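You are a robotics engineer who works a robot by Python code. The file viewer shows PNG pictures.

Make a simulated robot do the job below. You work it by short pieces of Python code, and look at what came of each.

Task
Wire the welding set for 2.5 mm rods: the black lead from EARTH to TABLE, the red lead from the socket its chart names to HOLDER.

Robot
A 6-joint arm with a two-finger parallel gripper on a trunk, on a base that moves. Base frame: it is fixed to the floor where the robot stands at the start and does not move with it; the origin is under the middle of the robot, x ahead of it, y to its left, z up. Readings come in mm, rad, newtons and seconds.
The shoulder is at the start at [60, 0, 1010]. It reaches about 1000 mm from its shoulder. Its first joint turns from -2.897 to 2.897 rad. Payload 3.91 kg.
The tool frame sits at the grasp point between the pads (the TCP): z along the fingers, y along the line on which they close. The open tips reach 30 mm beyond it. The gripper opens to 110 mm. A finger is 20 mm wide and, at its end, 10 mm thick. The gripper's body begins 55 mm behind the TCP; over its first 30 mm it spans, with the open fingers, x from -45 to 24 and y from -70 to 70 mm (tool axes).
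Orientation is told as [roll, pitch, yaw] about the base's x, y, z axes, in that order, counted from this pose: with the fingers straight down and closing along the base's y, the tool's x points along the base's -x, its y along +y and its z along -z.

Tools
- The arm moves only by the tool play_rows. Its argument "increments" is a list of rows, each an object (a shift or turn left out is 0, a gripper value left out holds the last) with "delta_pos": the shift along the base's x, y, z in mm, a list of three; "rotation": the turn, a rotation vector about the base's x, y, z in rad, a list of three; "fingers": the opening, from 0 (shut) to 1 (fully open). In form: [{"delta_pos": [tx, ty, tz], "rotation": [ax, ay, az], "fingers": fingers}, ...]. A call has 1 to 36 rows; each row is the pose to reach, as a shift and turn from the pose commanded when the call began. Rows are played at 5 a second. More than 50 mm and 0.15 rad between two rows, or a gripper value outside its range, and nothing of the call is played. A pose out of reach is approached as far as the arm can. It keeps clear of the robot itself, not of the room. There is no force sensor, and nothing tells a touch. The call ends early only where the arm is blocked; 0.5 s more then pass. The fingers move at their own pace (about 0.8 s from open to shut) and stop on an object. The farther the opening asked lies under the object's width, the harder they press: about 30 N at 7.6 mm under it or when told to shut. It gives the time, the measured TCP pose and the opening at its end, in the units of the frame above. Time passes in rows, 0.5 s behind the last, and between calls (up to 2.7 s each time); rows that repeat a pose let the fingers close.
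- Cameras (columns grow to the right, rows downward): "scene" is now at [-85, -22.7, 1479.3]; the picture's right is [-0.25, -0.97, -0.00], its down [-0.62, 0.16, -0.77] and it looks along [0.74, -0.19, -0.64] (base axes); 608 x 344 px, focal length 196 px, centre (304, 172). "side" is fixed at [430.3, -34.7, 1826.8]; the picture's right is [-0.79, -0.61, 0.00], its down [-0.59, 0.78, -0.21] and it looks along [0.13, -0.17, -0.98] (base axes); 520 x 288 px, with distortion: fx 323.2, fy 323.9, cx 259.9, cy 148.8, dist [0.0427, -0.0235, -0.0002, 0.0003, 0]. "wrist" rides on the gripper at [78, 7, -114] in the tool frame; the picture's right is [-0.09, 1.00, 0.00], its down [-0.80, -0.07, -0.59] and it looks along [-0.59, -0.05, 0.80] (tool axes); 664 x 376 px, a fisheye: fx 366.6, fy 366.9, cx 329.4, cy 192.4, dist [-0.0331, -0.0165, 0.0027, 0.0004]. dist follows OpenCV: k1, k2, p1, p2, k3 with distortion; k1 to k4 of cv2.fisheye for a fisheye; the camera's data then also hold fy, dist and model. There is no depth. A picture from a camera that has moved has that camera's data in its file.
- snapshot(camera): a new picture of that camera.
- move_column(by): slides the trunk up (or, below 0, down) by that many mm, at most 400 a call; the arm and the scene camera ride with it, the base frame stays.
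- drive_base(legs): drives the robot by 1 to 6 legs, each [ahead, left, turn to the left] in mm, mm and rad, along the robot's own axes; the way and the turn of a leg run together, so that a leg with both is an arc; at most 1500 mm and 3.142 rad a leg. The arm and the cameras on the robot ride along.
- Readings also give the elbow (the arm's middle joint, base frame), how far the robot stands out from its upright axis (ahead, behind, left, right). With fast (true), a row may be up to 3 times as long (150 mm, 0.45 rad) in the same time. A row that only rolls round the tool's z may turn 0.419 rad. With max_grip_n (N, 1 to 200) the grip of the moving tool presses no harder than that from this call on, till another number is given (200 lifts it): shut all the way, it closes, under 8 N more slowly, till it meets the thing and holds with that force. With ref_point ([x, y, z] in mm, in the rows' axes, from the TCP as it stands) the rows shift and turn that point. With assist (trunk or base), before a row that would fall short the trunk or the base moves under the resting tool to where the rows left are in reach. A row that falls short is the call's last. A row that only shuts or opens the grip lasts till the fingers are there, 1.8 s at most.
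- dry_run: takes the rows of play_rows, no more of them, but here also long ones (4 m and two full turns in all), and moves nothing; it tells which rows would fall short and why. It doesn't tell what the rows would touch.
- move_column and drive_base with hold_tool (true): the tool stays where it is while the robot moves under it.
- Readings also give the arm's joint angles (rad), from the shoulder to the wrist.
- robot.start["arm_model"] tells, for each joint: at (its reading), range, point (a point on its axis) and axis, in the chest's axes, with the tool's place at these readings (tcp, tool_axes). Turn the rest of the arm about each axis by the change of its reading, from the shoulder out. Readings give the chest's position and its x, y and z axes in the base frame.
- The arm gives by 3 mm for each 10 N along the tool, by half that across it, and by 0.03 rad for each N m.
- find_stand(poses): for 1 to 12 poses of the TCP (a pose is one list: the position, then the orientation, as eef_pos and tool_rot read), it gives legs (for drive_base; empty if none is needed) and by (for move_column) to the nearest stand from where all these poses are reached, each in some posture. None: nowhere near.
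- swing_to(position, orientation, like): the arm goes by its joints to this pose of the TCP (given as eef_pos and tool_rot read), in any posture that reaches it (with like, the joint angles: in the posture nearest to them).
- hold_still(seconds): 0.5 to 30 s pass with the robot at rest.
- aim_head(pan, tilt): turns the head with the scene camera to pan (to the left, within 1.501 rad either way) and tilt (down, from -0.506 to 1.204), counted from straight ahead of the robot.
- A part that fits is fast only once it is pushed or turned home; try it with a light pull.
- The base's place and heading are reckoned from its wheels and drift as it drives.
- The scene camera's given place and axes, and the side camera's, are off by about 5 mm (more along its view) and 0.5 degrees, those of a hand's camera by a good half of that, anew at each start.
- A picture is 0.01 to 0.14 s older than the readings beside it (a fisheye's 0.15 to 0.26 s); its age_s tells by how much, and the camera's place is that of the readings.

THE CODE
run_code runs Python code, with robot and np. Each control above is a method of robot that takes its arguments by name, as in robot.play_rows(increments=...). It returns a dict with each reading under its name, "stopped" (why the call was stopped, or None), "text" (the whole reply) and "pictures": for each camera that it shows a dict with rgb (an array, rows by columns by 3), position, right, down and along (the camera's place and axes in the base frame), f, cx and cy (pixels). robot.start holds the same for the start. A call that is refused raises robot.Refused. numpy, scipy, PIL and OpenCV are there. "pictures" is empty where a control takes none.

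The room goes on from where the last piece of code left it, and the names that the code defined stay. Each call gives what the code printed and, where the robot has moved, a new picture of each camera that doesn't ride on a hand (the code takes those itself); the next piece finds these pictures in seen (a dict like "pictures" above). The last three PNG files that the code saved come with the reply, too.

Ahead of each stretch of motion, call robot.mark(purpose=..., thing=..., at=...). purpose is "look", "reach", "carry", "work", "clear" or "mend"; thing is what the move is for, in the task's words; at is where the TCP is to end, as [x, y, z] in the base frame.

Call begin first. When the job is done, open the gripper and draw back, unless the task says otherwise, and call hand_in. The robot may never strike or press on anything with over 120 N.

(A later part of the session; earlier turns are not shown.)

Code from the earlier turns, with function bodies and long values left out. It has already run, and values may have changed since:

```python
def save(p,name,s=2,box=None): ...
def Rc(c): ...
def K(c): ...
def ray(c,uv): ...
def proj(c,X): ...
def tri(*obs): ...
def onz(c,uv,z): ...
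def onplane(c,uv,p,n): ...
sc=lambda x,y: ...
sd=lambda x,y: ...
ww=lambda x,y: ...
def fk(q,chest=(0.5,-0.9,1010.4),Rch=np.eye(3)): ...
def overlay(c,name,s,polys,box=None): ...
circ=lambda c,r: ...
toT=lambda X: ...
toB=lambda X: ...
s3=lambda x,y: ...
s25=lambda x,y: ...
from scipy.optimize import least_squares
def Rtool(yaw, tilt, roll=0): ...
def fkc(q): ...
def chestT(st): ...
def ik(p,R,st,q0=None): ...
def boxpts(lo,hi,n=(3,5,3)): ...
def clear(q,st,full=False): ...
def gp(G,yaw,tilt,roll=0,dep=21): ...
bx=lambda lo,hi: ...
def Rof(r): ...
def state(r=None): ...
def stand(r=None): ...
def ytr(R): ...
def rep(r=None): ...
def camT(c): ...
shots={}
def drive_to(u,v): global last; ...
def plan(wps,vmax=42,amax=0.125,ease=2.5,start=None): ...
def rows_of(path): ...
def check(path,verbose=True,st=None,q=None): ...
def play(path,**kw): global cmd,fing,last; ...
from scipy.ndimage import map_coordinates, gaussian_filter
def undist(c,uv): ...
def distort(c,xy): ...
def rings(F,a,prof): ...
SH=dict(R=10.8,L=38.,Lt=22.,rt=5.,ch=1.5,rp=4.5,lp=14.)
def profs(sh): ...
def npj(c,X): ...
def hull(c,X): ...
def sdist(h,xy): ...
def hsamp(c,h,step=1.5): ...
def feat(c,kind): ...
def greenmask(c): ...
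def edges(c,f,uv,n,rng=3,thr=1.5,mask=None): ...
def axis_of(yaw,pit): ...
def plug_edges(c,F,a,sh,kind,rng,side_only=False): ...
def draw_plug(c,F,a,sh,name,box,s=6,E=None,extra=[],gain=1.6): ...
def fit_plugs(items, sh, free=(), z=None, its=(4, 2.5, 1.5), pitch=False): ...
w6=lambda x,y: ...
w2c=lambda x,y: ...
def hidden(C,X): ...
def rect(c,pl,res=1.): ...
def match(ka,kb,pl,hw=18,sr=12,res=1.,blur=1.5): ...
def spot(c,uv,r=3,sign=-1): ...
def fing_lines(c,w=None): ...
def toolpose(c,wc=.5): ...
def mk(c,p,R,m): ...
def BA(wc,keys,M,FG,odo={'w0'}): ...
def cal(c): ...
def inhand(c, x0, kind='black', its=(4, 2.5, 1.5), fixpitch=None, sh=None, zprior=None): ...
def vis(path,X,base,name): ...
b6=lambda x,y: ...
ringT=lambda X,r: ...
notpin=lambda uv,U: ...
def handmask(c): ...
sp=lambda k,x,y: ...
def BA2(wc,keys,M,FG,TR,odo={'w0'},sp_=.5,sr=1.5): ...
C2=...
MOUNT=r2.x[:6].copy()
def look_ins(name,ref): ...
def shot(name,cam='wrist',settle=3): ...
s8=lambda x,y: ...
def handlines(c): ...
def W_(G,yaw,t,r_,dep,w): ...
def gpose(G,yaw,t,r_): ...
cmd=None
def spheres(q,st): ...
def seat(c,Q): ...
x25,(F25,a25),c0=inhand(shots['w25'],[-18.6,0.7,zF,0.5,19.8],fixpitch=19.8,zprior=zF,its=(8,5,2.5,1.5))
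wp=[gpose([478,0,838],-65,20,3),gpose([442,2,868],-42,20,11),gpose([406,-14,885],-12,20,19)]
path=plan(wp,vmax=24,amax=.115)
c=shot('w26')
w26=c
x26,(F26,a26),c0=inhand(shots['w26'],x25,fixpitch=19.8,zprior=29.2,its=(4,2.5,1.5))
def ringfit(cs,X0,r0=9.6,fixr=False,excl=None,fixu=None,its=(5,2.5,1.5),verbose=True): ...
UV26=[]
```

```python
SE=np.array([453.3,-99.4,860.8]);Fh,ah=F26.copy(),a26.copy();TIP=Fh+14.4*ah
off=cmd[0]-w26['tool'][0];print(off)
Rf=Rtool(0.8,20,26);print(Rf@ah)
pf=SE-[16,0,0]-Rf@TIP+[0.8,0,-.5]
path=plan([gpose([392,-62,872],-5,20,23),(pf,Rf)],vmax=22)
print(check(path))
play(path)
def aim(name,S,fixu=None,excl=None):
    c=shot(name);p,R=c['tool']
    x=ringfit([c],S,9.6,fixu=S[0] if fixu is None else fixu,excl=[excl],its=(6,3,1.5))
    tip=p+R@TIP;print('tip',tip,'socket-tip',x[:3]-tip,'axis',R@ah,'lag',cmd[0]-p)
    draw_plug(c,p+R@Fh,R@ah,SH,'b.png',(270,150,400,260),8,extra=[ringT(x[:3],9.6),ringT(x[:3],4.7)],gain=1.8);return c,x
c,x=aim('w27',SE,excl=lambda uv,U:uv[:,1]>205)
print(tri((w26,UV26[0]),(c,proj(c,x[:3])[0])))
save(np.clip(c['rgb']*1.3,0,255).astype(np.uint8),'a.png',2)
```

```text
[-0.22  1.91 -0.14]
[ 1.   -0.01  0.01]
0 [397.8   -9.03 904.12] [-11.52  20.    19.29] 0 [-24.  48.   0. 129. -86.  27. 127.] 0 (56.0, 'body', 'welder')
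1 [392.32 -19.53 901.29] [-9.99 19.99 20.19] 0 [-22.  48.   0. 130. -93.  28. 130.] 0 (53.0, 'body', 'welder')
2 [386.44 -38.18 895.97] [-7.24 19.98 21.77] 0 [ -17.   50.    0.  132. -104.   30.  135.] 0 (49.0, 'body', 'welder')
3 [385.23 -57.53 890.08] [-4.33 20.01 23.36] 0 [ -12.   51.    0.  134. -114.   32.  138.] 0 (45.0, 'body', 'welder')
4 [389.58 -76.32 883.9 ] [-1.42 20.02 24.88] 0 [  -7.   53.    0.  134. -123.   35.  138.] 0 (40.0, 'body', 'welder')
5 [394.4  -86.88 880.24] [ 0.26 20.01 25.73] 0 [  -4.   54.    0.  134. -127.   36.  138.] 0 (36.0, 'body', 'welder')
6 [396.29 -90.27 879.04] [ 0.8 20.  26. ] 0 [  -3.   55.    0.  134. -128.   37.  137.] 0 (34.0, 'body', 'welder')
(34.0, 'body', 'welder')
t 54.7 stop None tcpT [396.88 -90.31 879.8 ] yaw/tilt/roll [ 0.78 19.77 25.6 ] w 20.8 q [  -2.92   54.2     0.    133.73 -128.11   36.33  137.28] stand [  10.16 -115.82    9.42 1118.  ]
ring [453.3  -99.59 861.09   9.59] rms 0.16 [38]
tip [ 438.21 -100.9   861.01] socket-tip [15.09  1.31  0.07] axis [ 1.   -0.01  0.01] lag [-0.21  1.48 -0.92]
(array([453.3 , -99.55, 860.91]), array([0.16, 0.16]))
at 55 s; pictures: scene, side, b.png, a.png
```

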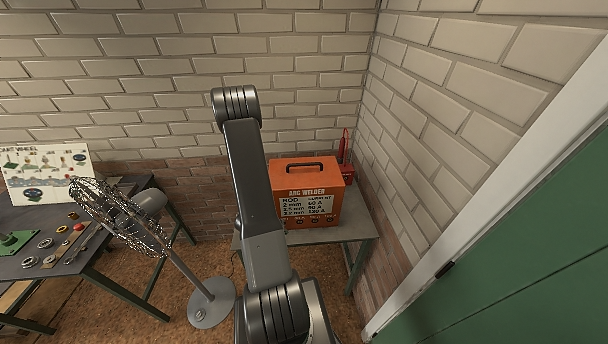

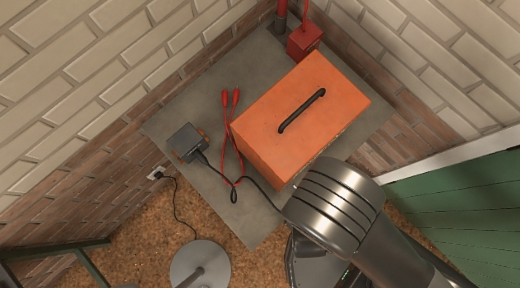

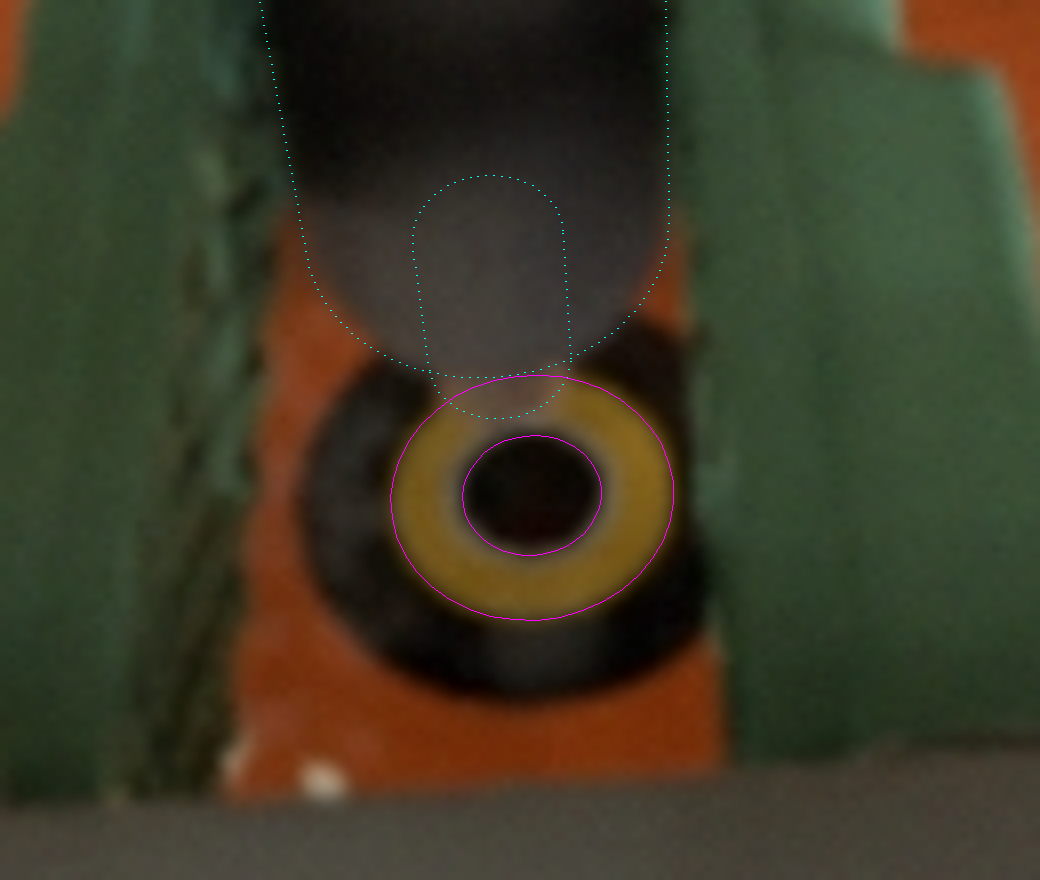

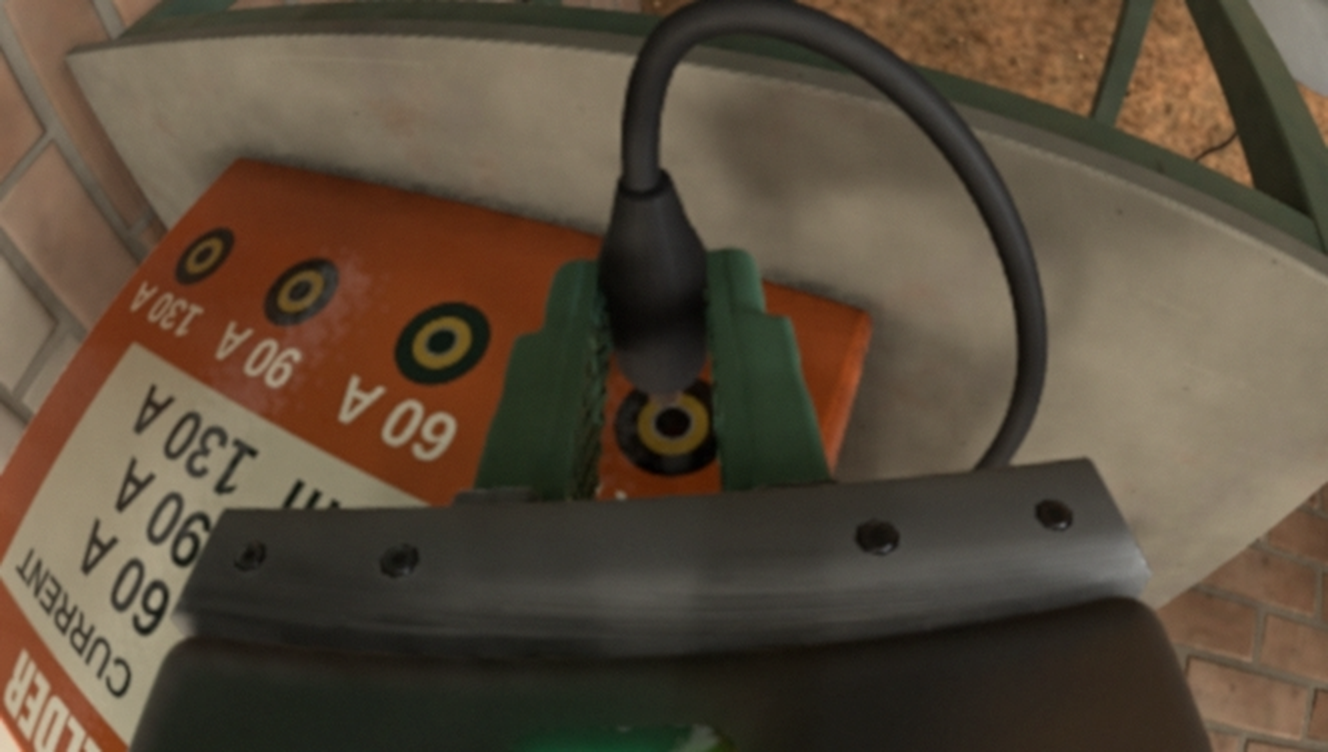

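```python
w27=c;SE=x[:3].copy()
robot.mark(purpose='work',thing='black lead',at=[float(v) for v in toB([427,-90,880])])
p,R=cmd;dl=np.array([0,1.5,.9])
play([(p+[4,0,0]+dl*.7,R,0),(p+[10,0,0]+dl,R,0),(p+[13.8,0,0]+dl,R,0)])
c,x=aim('w28',SE,excl=lambda uv,U:uv[:,1]>201)
```

```text
t 55.8 stop None tcpT [409.49 -89.91 879.8 ] yaw/tilt/roll [ 0.78 19.77 25.6 ] w 20.7 q [  -3.21   53.92    0.    131.89 -125.48   35.01  134.42] stand [  10.16 -115.82    9.42 1118.  ]
ring [453.3  -99.12 860.52   9.58] rms 0.11 [26]
tip [451.4  -99.2  860.81] socket-tip [ 1.9   0.08 -0.28] axis [ 1.   -0.01  0.01] lag [0.41 1.3  0.19]
at 56 s; pictures: scene, side, b.png
```

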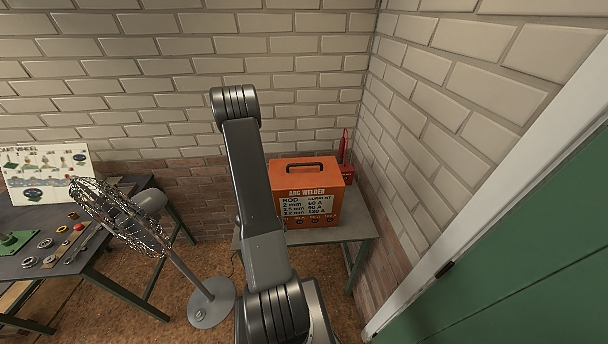

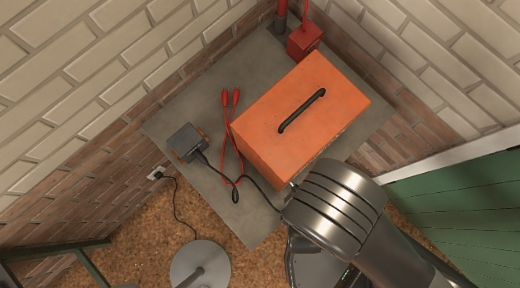

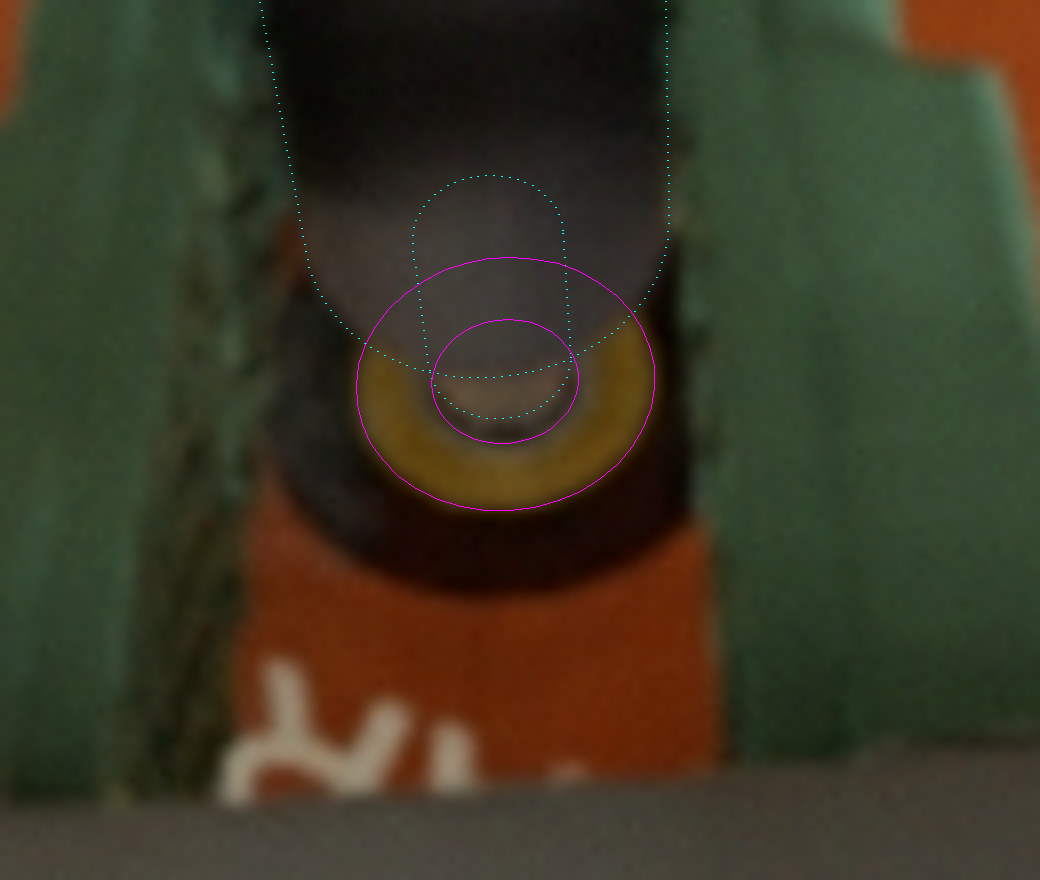

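```python
w28=c
def look_ins(name,ref):
    c=shot(name);print('moved',c['tool'][0]-ref['tool'][0],'lag',cmd[0]-c['tool'][0])
    p,R=c['tool'];draw_plug(c,p+R@Fh,R@ah,SH,'b.png',(260,70,410,260),5,gain=1.9);return c
p,R=cmd
play([(p+[3,0,0.1],R,0),(p+[6.5,0,.2],R,0),(p+[10,0,.2],R,0)])
c=look_ins('w29',w28)
```

```text
t 56.6 stop None tcpT [416.66 -90.32 879.9 ] yaw/tilt/roll [ 0.99 19.55 26.19] w 20.7 q [  -3.38   53.69    0.    130.81 -122.9    34.32  131.32] stand [   9.75 -115.79    9.42 1117.9 ]
moved [ 7.47 -0.73  0.72] lag [ 2.93  2.03 -0.33]
at 57 s; pictures: scene, side, b.png
```

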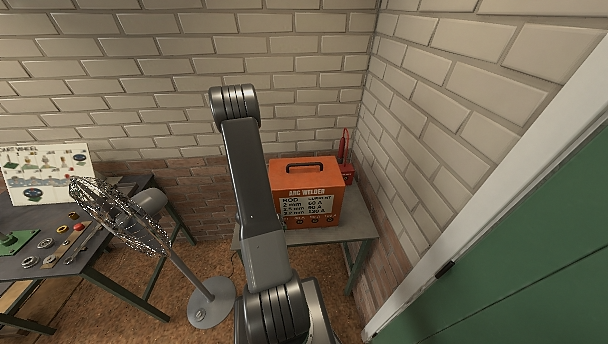

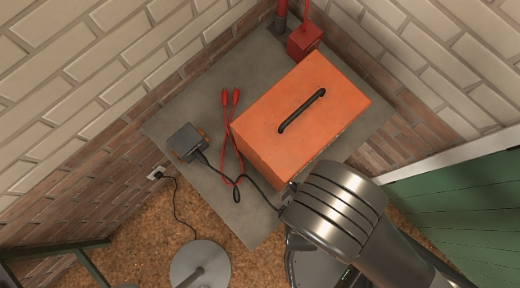

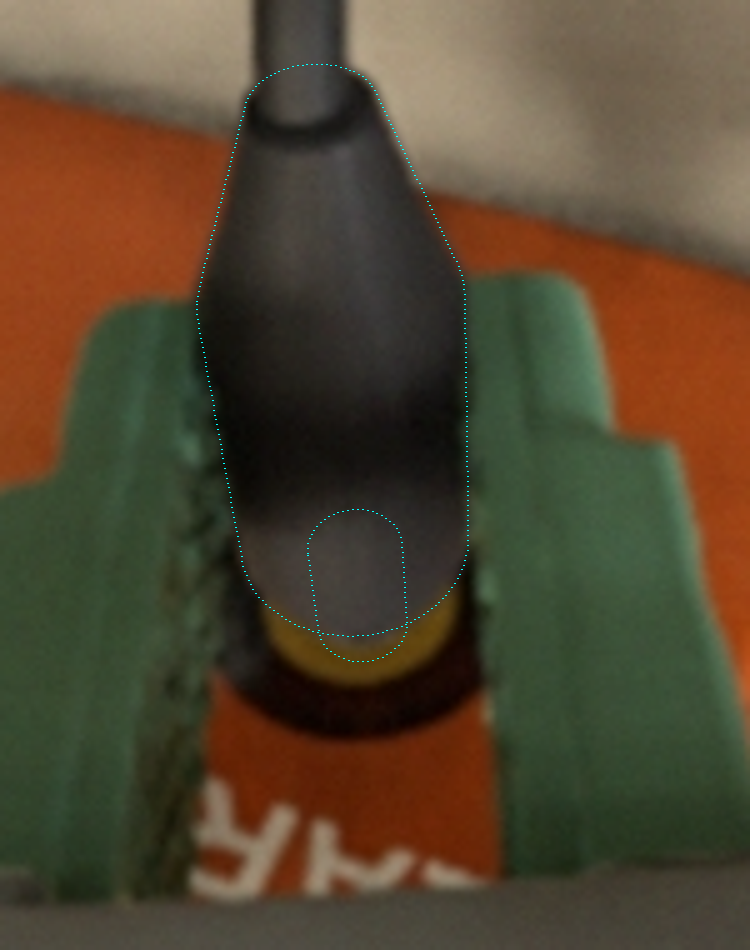

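```python
p,R=cmd
play([(p+[4,0,0],R,0),(p+[8,0,0],R,0),(p+[11,0,0],R,0),(p+[12.7,0,0],R,0)])
c=look_ins('w30',w28)
p,R=c['tool'];Fw=p+R@Fh
draw_plug(c,Fw,R@ah,SH,'a.png',(270,150,400,260),8,extra=[ringT(Fw,16),ringT(Fw+[2,0,0],16)],gain=2.2)
draw_plug(w28,None,None,SH,'c.png',(270,150,400,260),8,extra=[ringT(x[:3],16)],gain=2.2)
```

```text
t 57.7 stop None tcpT [424.09 -88.67 880.6 ] yaw/tilt/roll [ 1.02 19.03 26.15] w 21.0 q [  -3.61   53.51    0.    129.37 -120.09   33.17  128.4 ] stand [   7.44 -115.97    9.42 1119.  ]
moved [14.99  0.33  0.86] lag [ 8.12  0.97 -0.47]
at 58 s; pictures: scene, side, b.png, a.png, c.png
```

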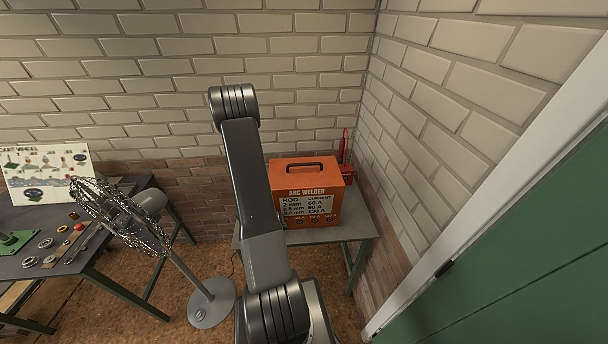

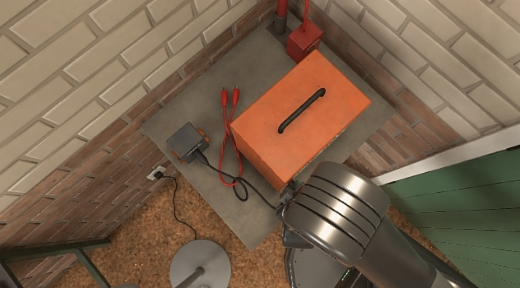

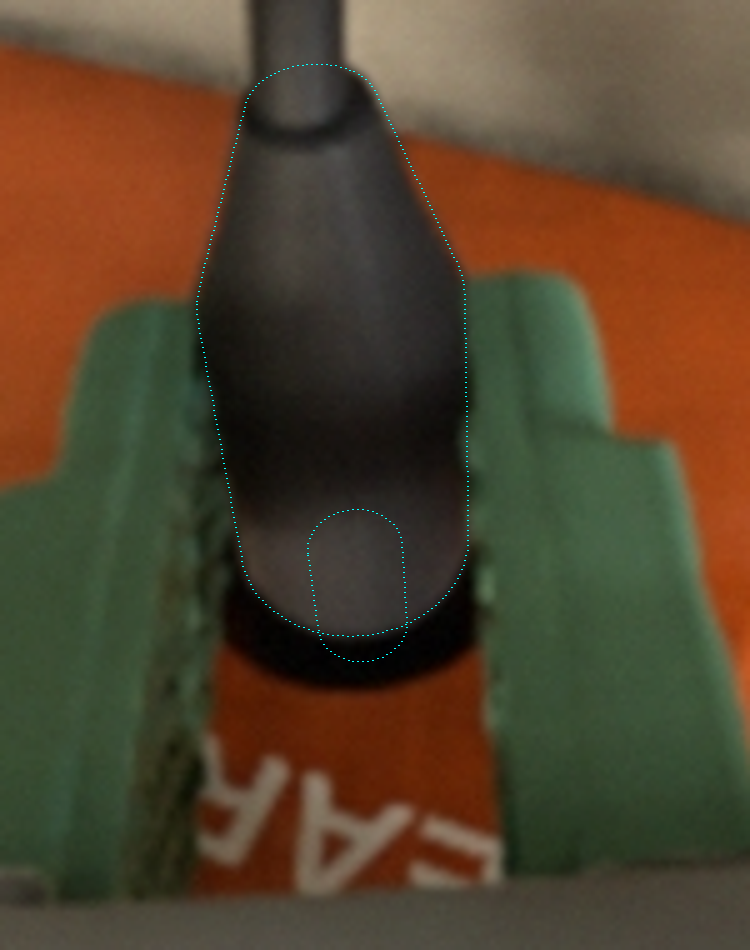

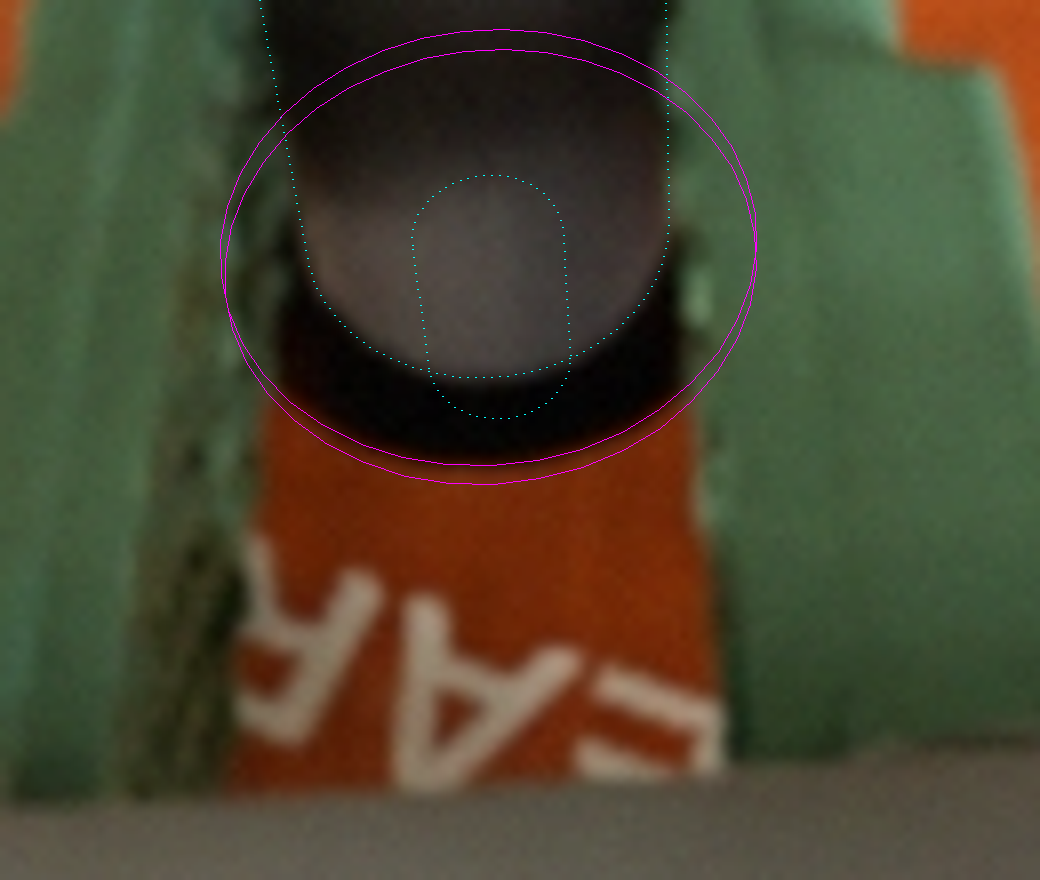

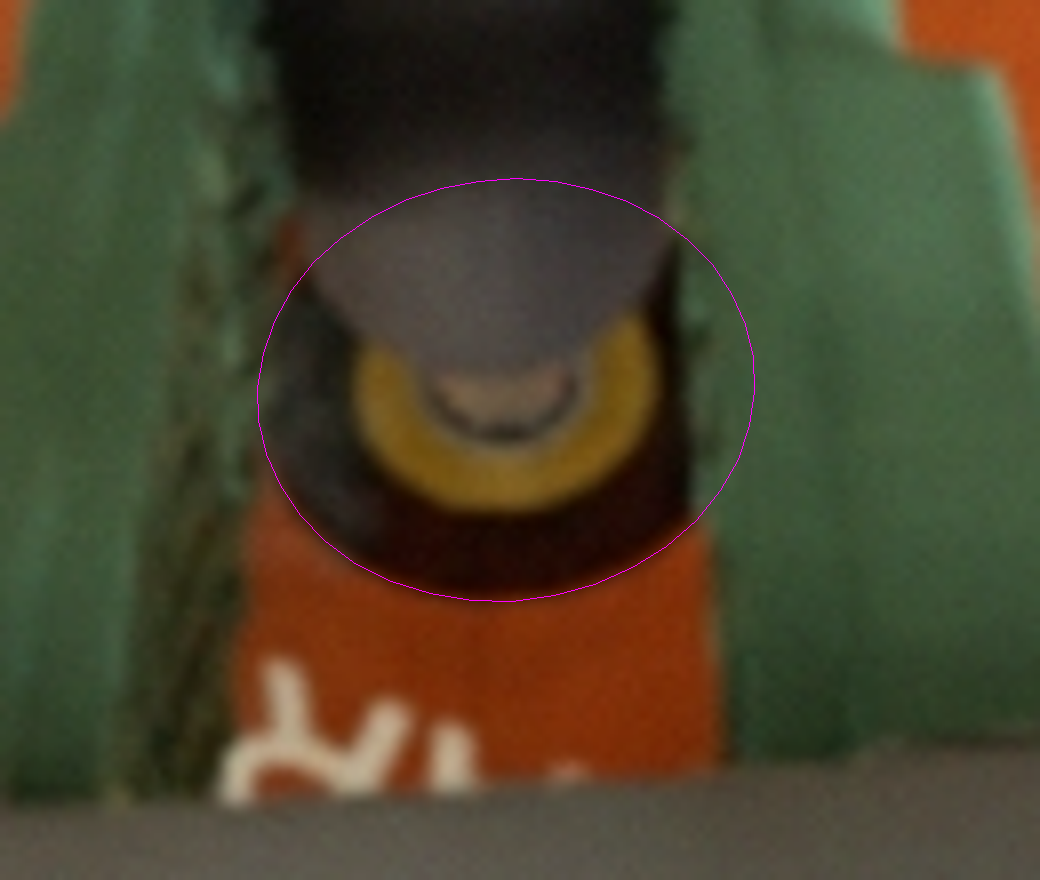

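```python
p,R=cmd
play([(p+[-5,0,0],R,0),(p+[-8.5,0,0],R,0),(p+[-10.3,0,0],R,0)])
c=look_ins('w31',w28)
def avgshot(name,cam,n=8):
    c=shot(name,cam);acc=c['rgb'].astype(float)
    for i in range(n-1): acc+=robot.snapshot(camera=cam)['pictures'][cam]['rgb']
    c=dict(c);c['rgb']=(acc/n).astype(np.uint8);return c
d=avgshot('d31','side');save(np.clip(d['rgb']*1.4,0,255).astype(np.uint8),'a.png',9,(175,75,305,225))
s_=avgshot('s31','scene')
```

```text
t 59.0 stop None tcpT [424.12 -89.47 880.6 ] yaw/tilt/roll [ 0.87 19.98 26.07] w 21.0 q [  -3.21   53.8     0.    130.18 -123.3    34.61  131.32] stand [  11.36 -116.33    9.42 1119.9 ]
moved [14.65  0.49  0.9 ] lag [-1.84  0.81 -0.5 ]
at 59 s; pictures: scene, side, b.png, a.png
```

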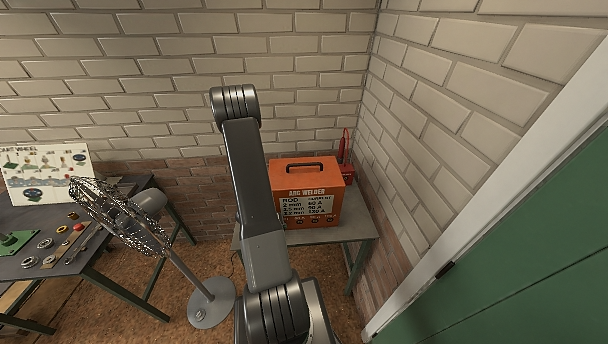

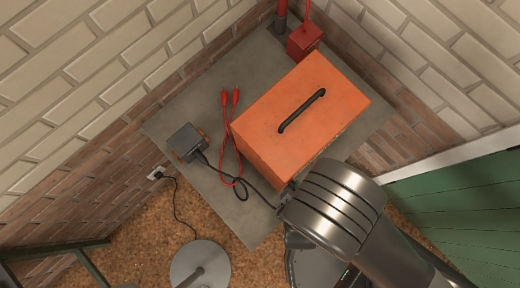

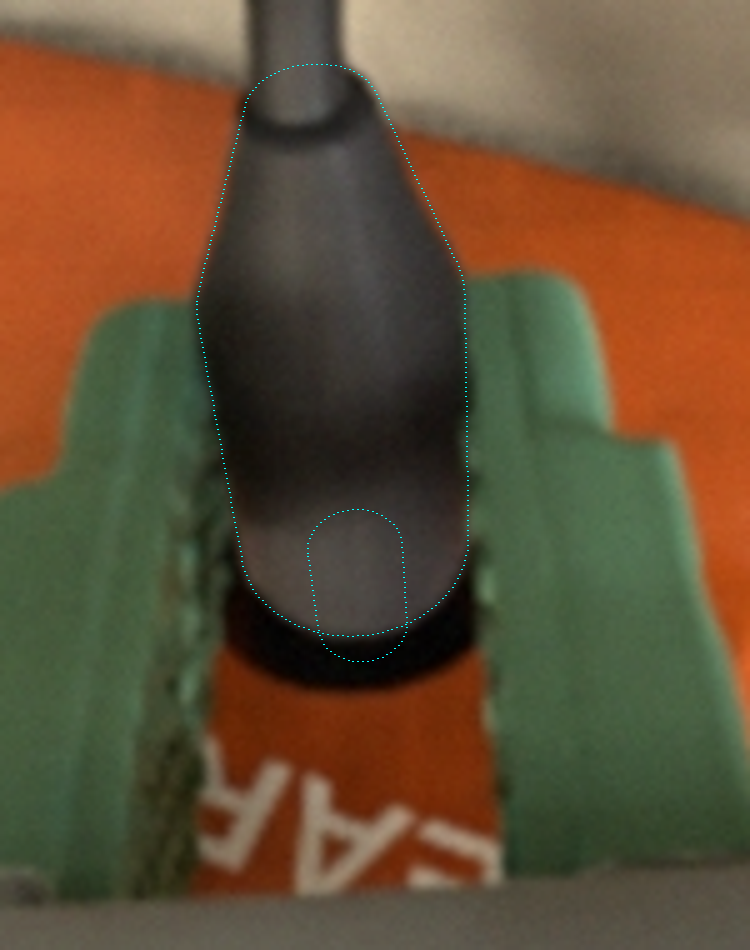

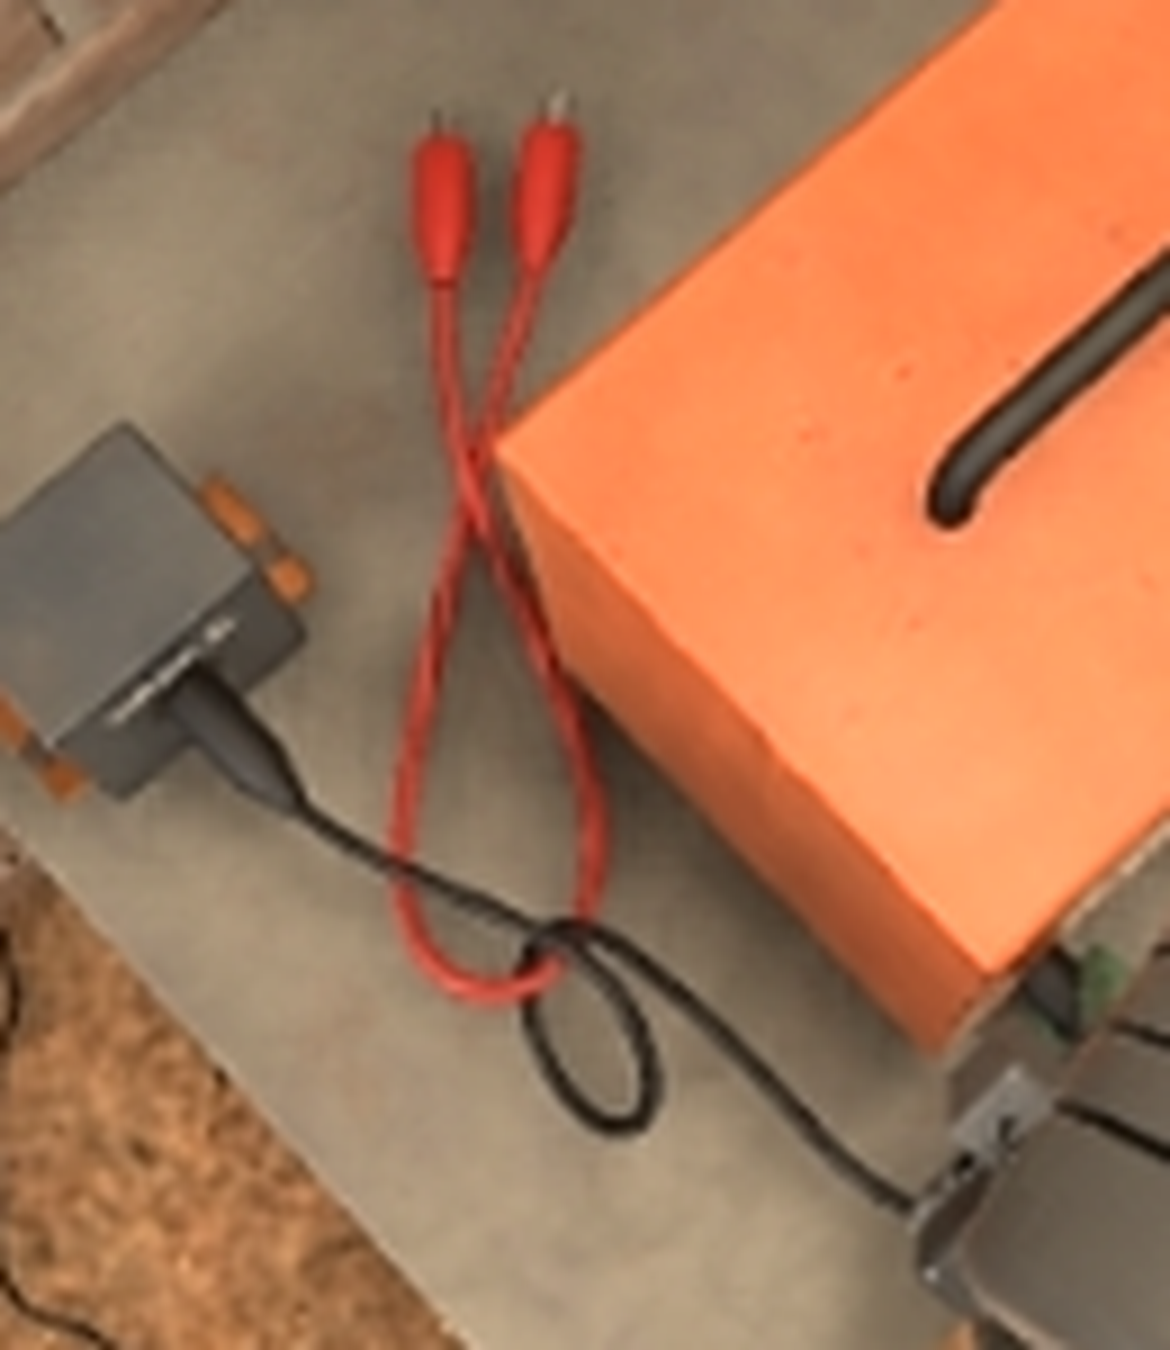

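```python
s9=lambda x,y:(175+x/9-.5,75+y/9-.5);dd=np.array([5,3,0])
print('rA',onz(d,s9(441,138),812.5)+dd,onz(d,s9(442,282),812.5)+dd,'rB',onz(d,s9(552,125),812.5)+dd,onz(d,s9(535,268),812.5)+dd)
p,R=cmd;p1=p+[1.8,0,0];fing=36/110
rel=[(p1,R,fing)]
path=plan([(p1-R[:,2]*42,R),([392,-25,965],Rtool(-6,12,18)),([400,30,990],Rtool(-14,6,9))],vmax=36,start=(p1,R))
print(check(rel+path))
```

```text
rA [ 824.08 -156.38  812.5 ] [ 782.06 -119.43  812.5 ] rB [ 799.89 -189.91  812.5 ] [ 762.85 -148.    812.5 ]
0 [424.29 -88.77 880.14] [ 0.8 20.  26. ] 36 [  -3.   54.    0.  130. -123.   34.  131.] 0 (6.0, 'body', 'welder')
1 [422.06 -86.82 885.36] [ 0.8 20.  26. ] 36 [  -4.   53.    0.  131. -122.   34.  131.] 0 (8.0, 'body', 'welder')
2 [415.61 -80.06 900.75] [ 0.8 20.  26. ] 36 [  -7.   50.    0.  132. -117.   33.  128.] 0 (14.0, 'body', 'welder')
3 [405.91 -65.25 924.93] [ 0.49 19.56 25.59] 36 [ -12.   45.    0.  133. -106.   31.  122.] 0 (24.0, 'body', 'welder')
4 [397.39 -48.41 944.99] [-1.91 16.45 22.63] 36 [-19.  40.   0. 132. -82.  28. 107.] 0 (32.0, 'body', 'welder')
5 [392.66 -32.68 959.42] [-4.74 13.21 19.39] 36 [-24.  37.   0. 129. -57.  28.  90.] 0 (38.0, 'body', 'welder')
6 [392.3  -12.15 972.92] [-7.9  10.4  15.87] 36 [-27.  34.   0. 124. -38.  31.  77.] 0 (46.0, 'body', 'welder')
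7 [394.93  10.73 983.99] [-11.22   7.86  12.12] 36 [-29.  33.   0. 119. -24.  35.  69.] 0 (51.0, 'body', 'welder')
8 [398.43  25.11 988.78] [-13.29   6.45   9.79] 36 [-29.  32.   0. 116. -19.  37.  67.] 0 (54.0, 'body', 'welder')
9 [400.  30. 990.] [-14.   6.   9.] 36 [-29.  32.   0. 115. -17.  37.  66.] 0 (56.0, 'body', 'welder')
(6.0, 'body', 'welder')
at 59 s; pictures: none, as the robot has not moved
```

```python
robot.mark(purpose='clear',thing='black lead',at=[float(v) for v in toB([400,30,990])])
play(rel+path,max_grip_n=200)
robot.mark(purpose='reach',thing='red lead',at=[float(v) for v in toB([810,-144,835])])
drive_to(168,-125);cmd=None
c=shot('w32');save(np.clip(c['rgb']*1.4,0,255).astype(np.uint8),'a.png',2);save(np.clip(c['rgb']*1.7,0,255).astype(np.uint8),'b.png',5,(220,0,440,250))
```

```text
t 62.1 stop None tcpT [398.92  28.38 990.5 ] yaw/tilt/roll [-14.2    6.09   8.95] w 35.8 q [-28.82  31.91   0.   115.22 -17.19  37.47  66.  ] stand [  10.53 -115.66    9.42 1118.6 ]
t 63.9 stop None tcpT [556.95  19.68 991.6 ] yaw/tilt/roll [-14.16   6.21   8.94] w 35.8 q [-28.71  31.8    0.   115.11 -17.19  37.59  65.89] stand [ 167.04 -124.92    9.52 1118.4 ]
at 64 s; pictures: scene, side, a.png, b.png
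```

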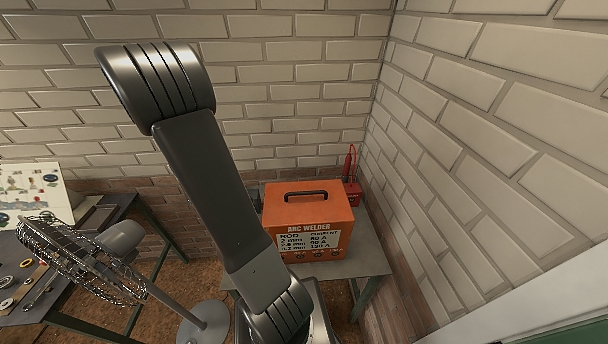

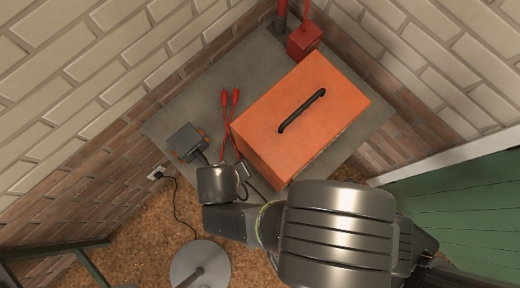

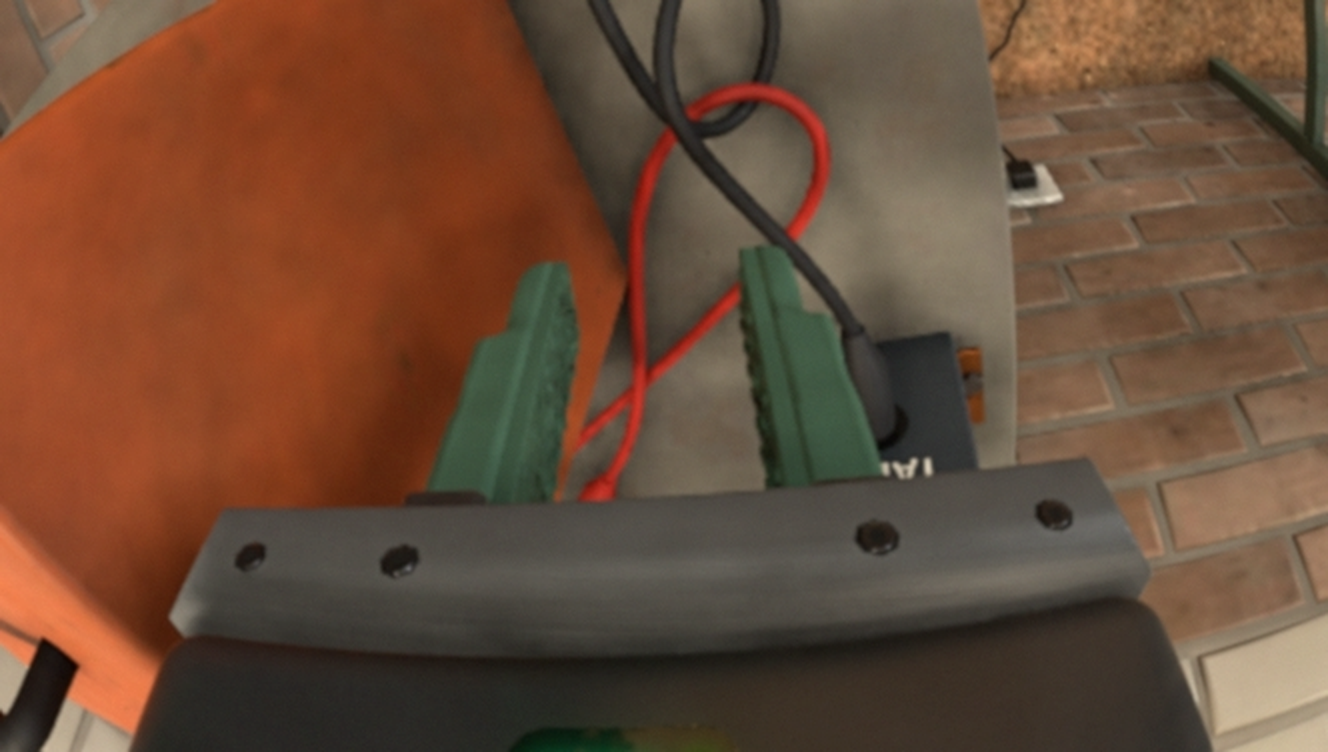

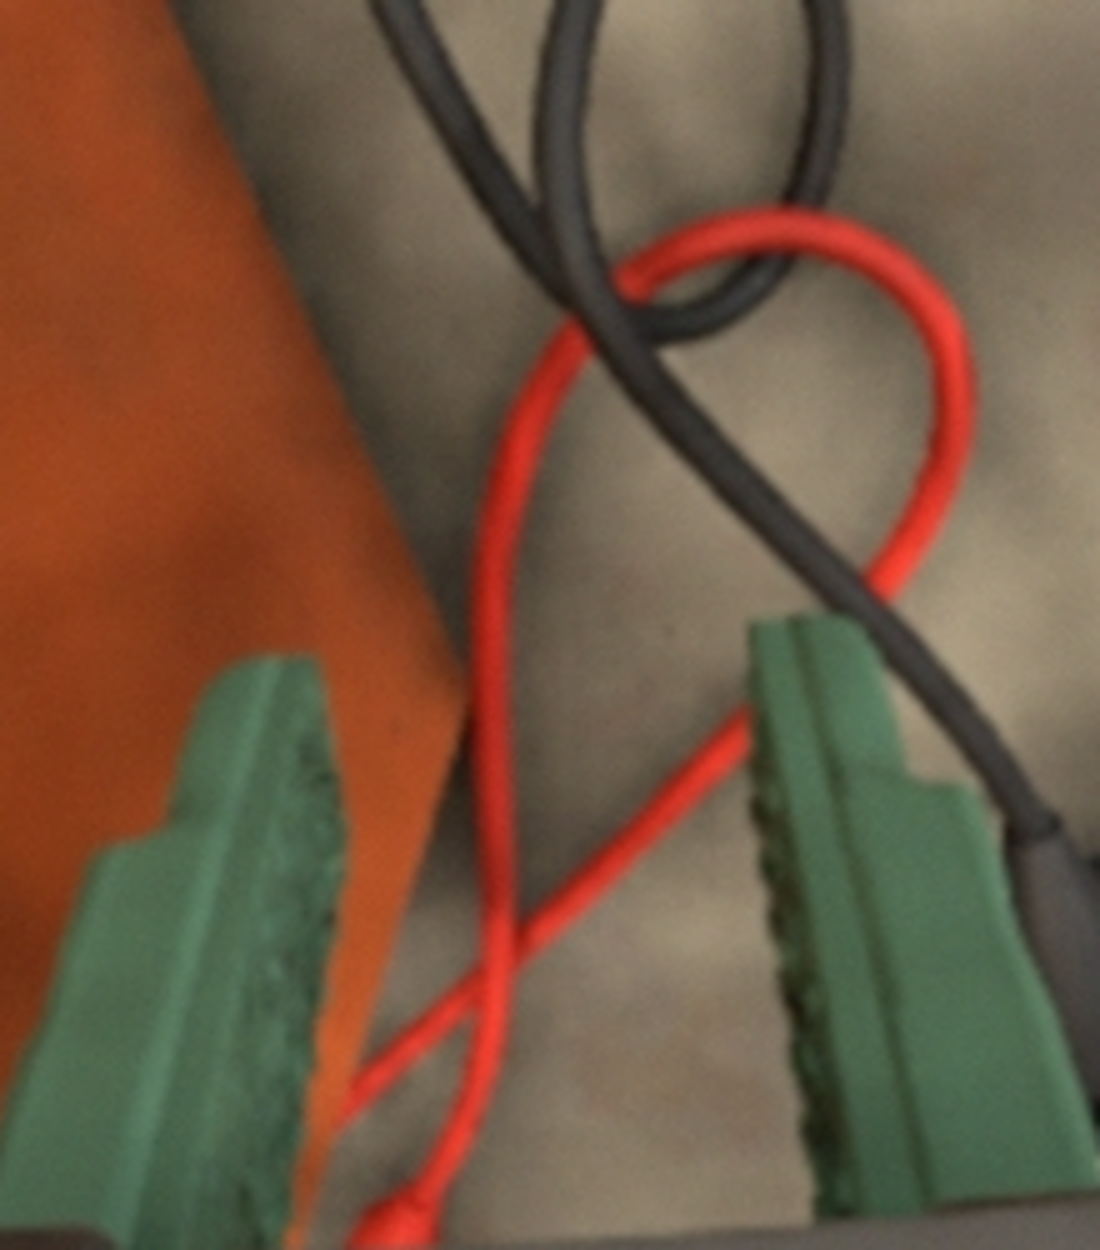

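```python
path=plan([([680,22,995],Rtool(-26,5,4)),([765,-50,975],Rtool(-38,4,0),33/110),([806,-140,893],Rtool(-41,4,0),30/110)],vmax=40)
print(check(path,False))
play(path)
c=shot('w33');save(np.clip(c['rgb']*1.4,0,255).astype(np.uint8),'a.png',2)
Qr,_=fit_plugs([(np.array([824,-156,812.5]),-41,'red',[c]),(np.array([800,-190,812.5]),-48,'red',[c])],SH,(),z=812.5,its=(12,6,2.5,1.5))
draw_plug(c,*Qr[0],SH,'b.png',(220,20,400,200),5,plug_edges(c,*Qr[0],SH,'red',2))
```

```text
(23.0, 'body', 'welder')
t 67.6 stop None tcpT [ 805.31 -138.31  891.4 ] yaw/tilt/roll [-40.98   3.78  -0.11] w 29.9 q [ 4.3  58.9   0.   76.2  -4.13 42.23 49.22] stand [ 168.28 -126.84    9.52 1119.5 ]
rms 0.39 288 {}
[ 821.8  -155.14  812.5 ] [-40.27   0.  ]
[ 798.33 -189.14  812.5 ] [-48.96   0.  ]
at 68 s; pictures: scene, side, a.png, b.png
```

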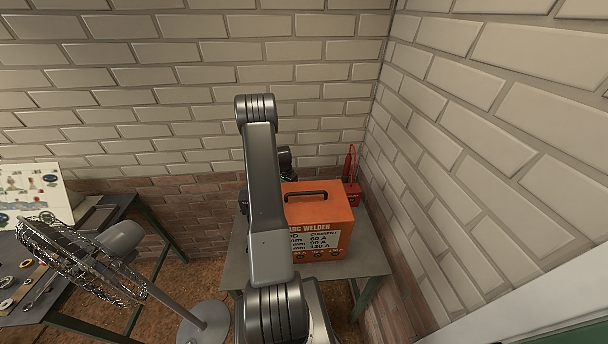

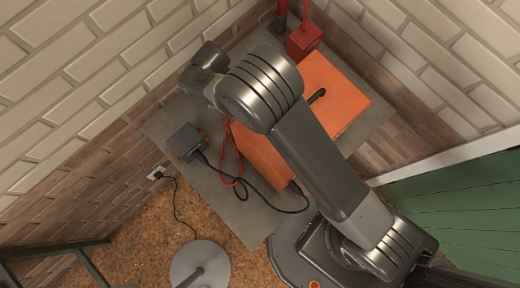

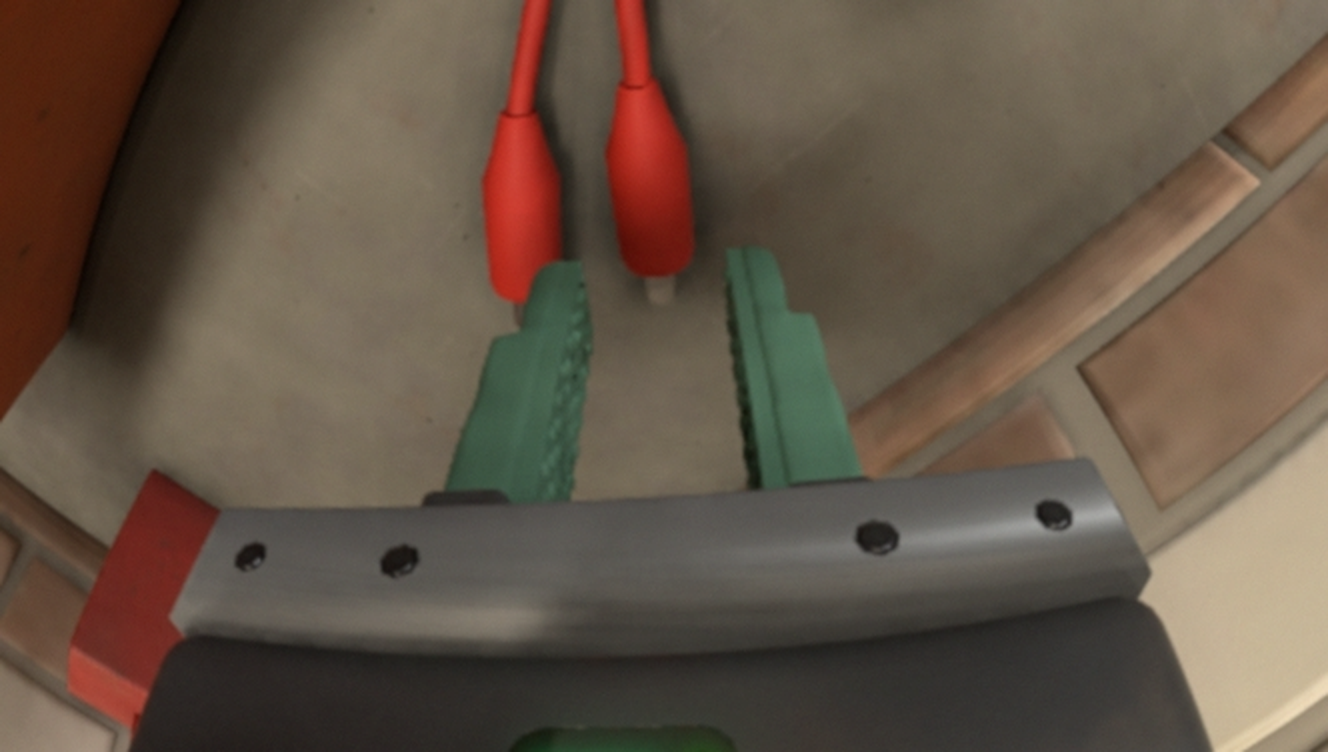

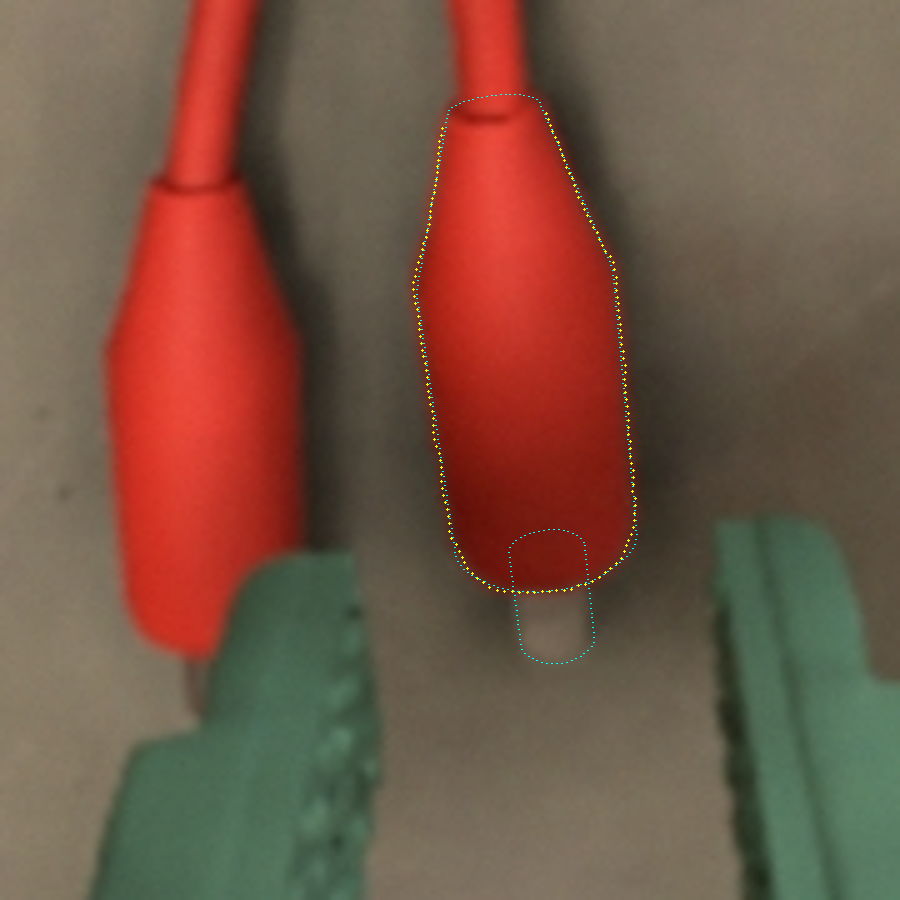

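```python
w33=c;off=cmd[0]-c['tool'][0];print(off)
Fq,aq=Qr[0];G=Fq-aq*18.5+np.cross([0,0,1],aq)*0.3
path=plan([W_(G+[0,0,24],-40.5,4,0,22,27),W_(G,-40.5,4,0,22,27)],vmax=17,ease=2)
print(check(path,False))
play(path)
c=shot('w34');Q,_=fit_plugs([(Fq,-40.3,'red',[c])],SH,(),z=812.5,its=(8,4,2,1.5));seat(c,Q[0])
_=fit_plugs([(Fq,-40.3,'red',[c,w33])],SH,(),its=(4,2,1.5))
p,R=c['tool'];dep=(812.5-p[2])/R[2,2];lat=(R.T@(Q[0][0]-p))[1]
if abs(lat)<3 and 20<dep<24:
    play([(cmd[0],cmd[1],0.)])
    c=shot('w35');p,R=c['tool'];zF=((812.5-p[2])+R[2,0]*18.6)/R[2,2]
    x35,(Fh,ah),c0=inhand(shots['w35'],[-18.6,0.7,zF,0.5,3.8],'red',fixpitch=3.8,zprior=zF,its=(8,5,2.5,1.5))
    _=inhand(shots['w35'],x35,'red')
    draw_plug(c0,Fh,ah,SH,'b.png',(260,60,400,240),5,gain=1.4)
```

```text
[ 0.88 -0.74  1.6 ]
(42.0, 'fore2', 'welder')
t 69.1 stop None tcpT [ 806.09 -143.55  835.  ] yaw/tilt/roll [-40.46   4.01  -0.17] w 26.4 q [ 4.81 64.92  0.   75.29 -4.58 36.9  48.7 ] stand [ 168.49 -126.9     9.52 1119.5 ]
rms 0.75 184 {}
[ 822.5  -155.28  812.5 ] [-40.15   0.  ]
F tool [-18.03   1.76  24.11] a [-1.    0.01  0.07] g 18.085339719317574 dep 22.861121691282868
rms 0.63 335 {}
[ 821.69 -154.71  813.61] [-40.14   0.  ]
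t 69.7 stop None tcpT [ 807.14 -142.56  835.  ] yaw/tilt/roll [-40.46   4.01  -0.17] w 20.4 q [ 4.81 64.97  0.   75.11 -4.58 37.01 48.7 ] stand [ 168.39 -126.92    9.52 1119.5 ]
inhand [-17.68   0.08  23.82  -0.1    3.8 ] rms 0.58 178
inhand [-16.02   0.21  23.38  -0.44  11.1 ] rms 0.39 175
at 70 s; pictures: scene, side, b.png
```

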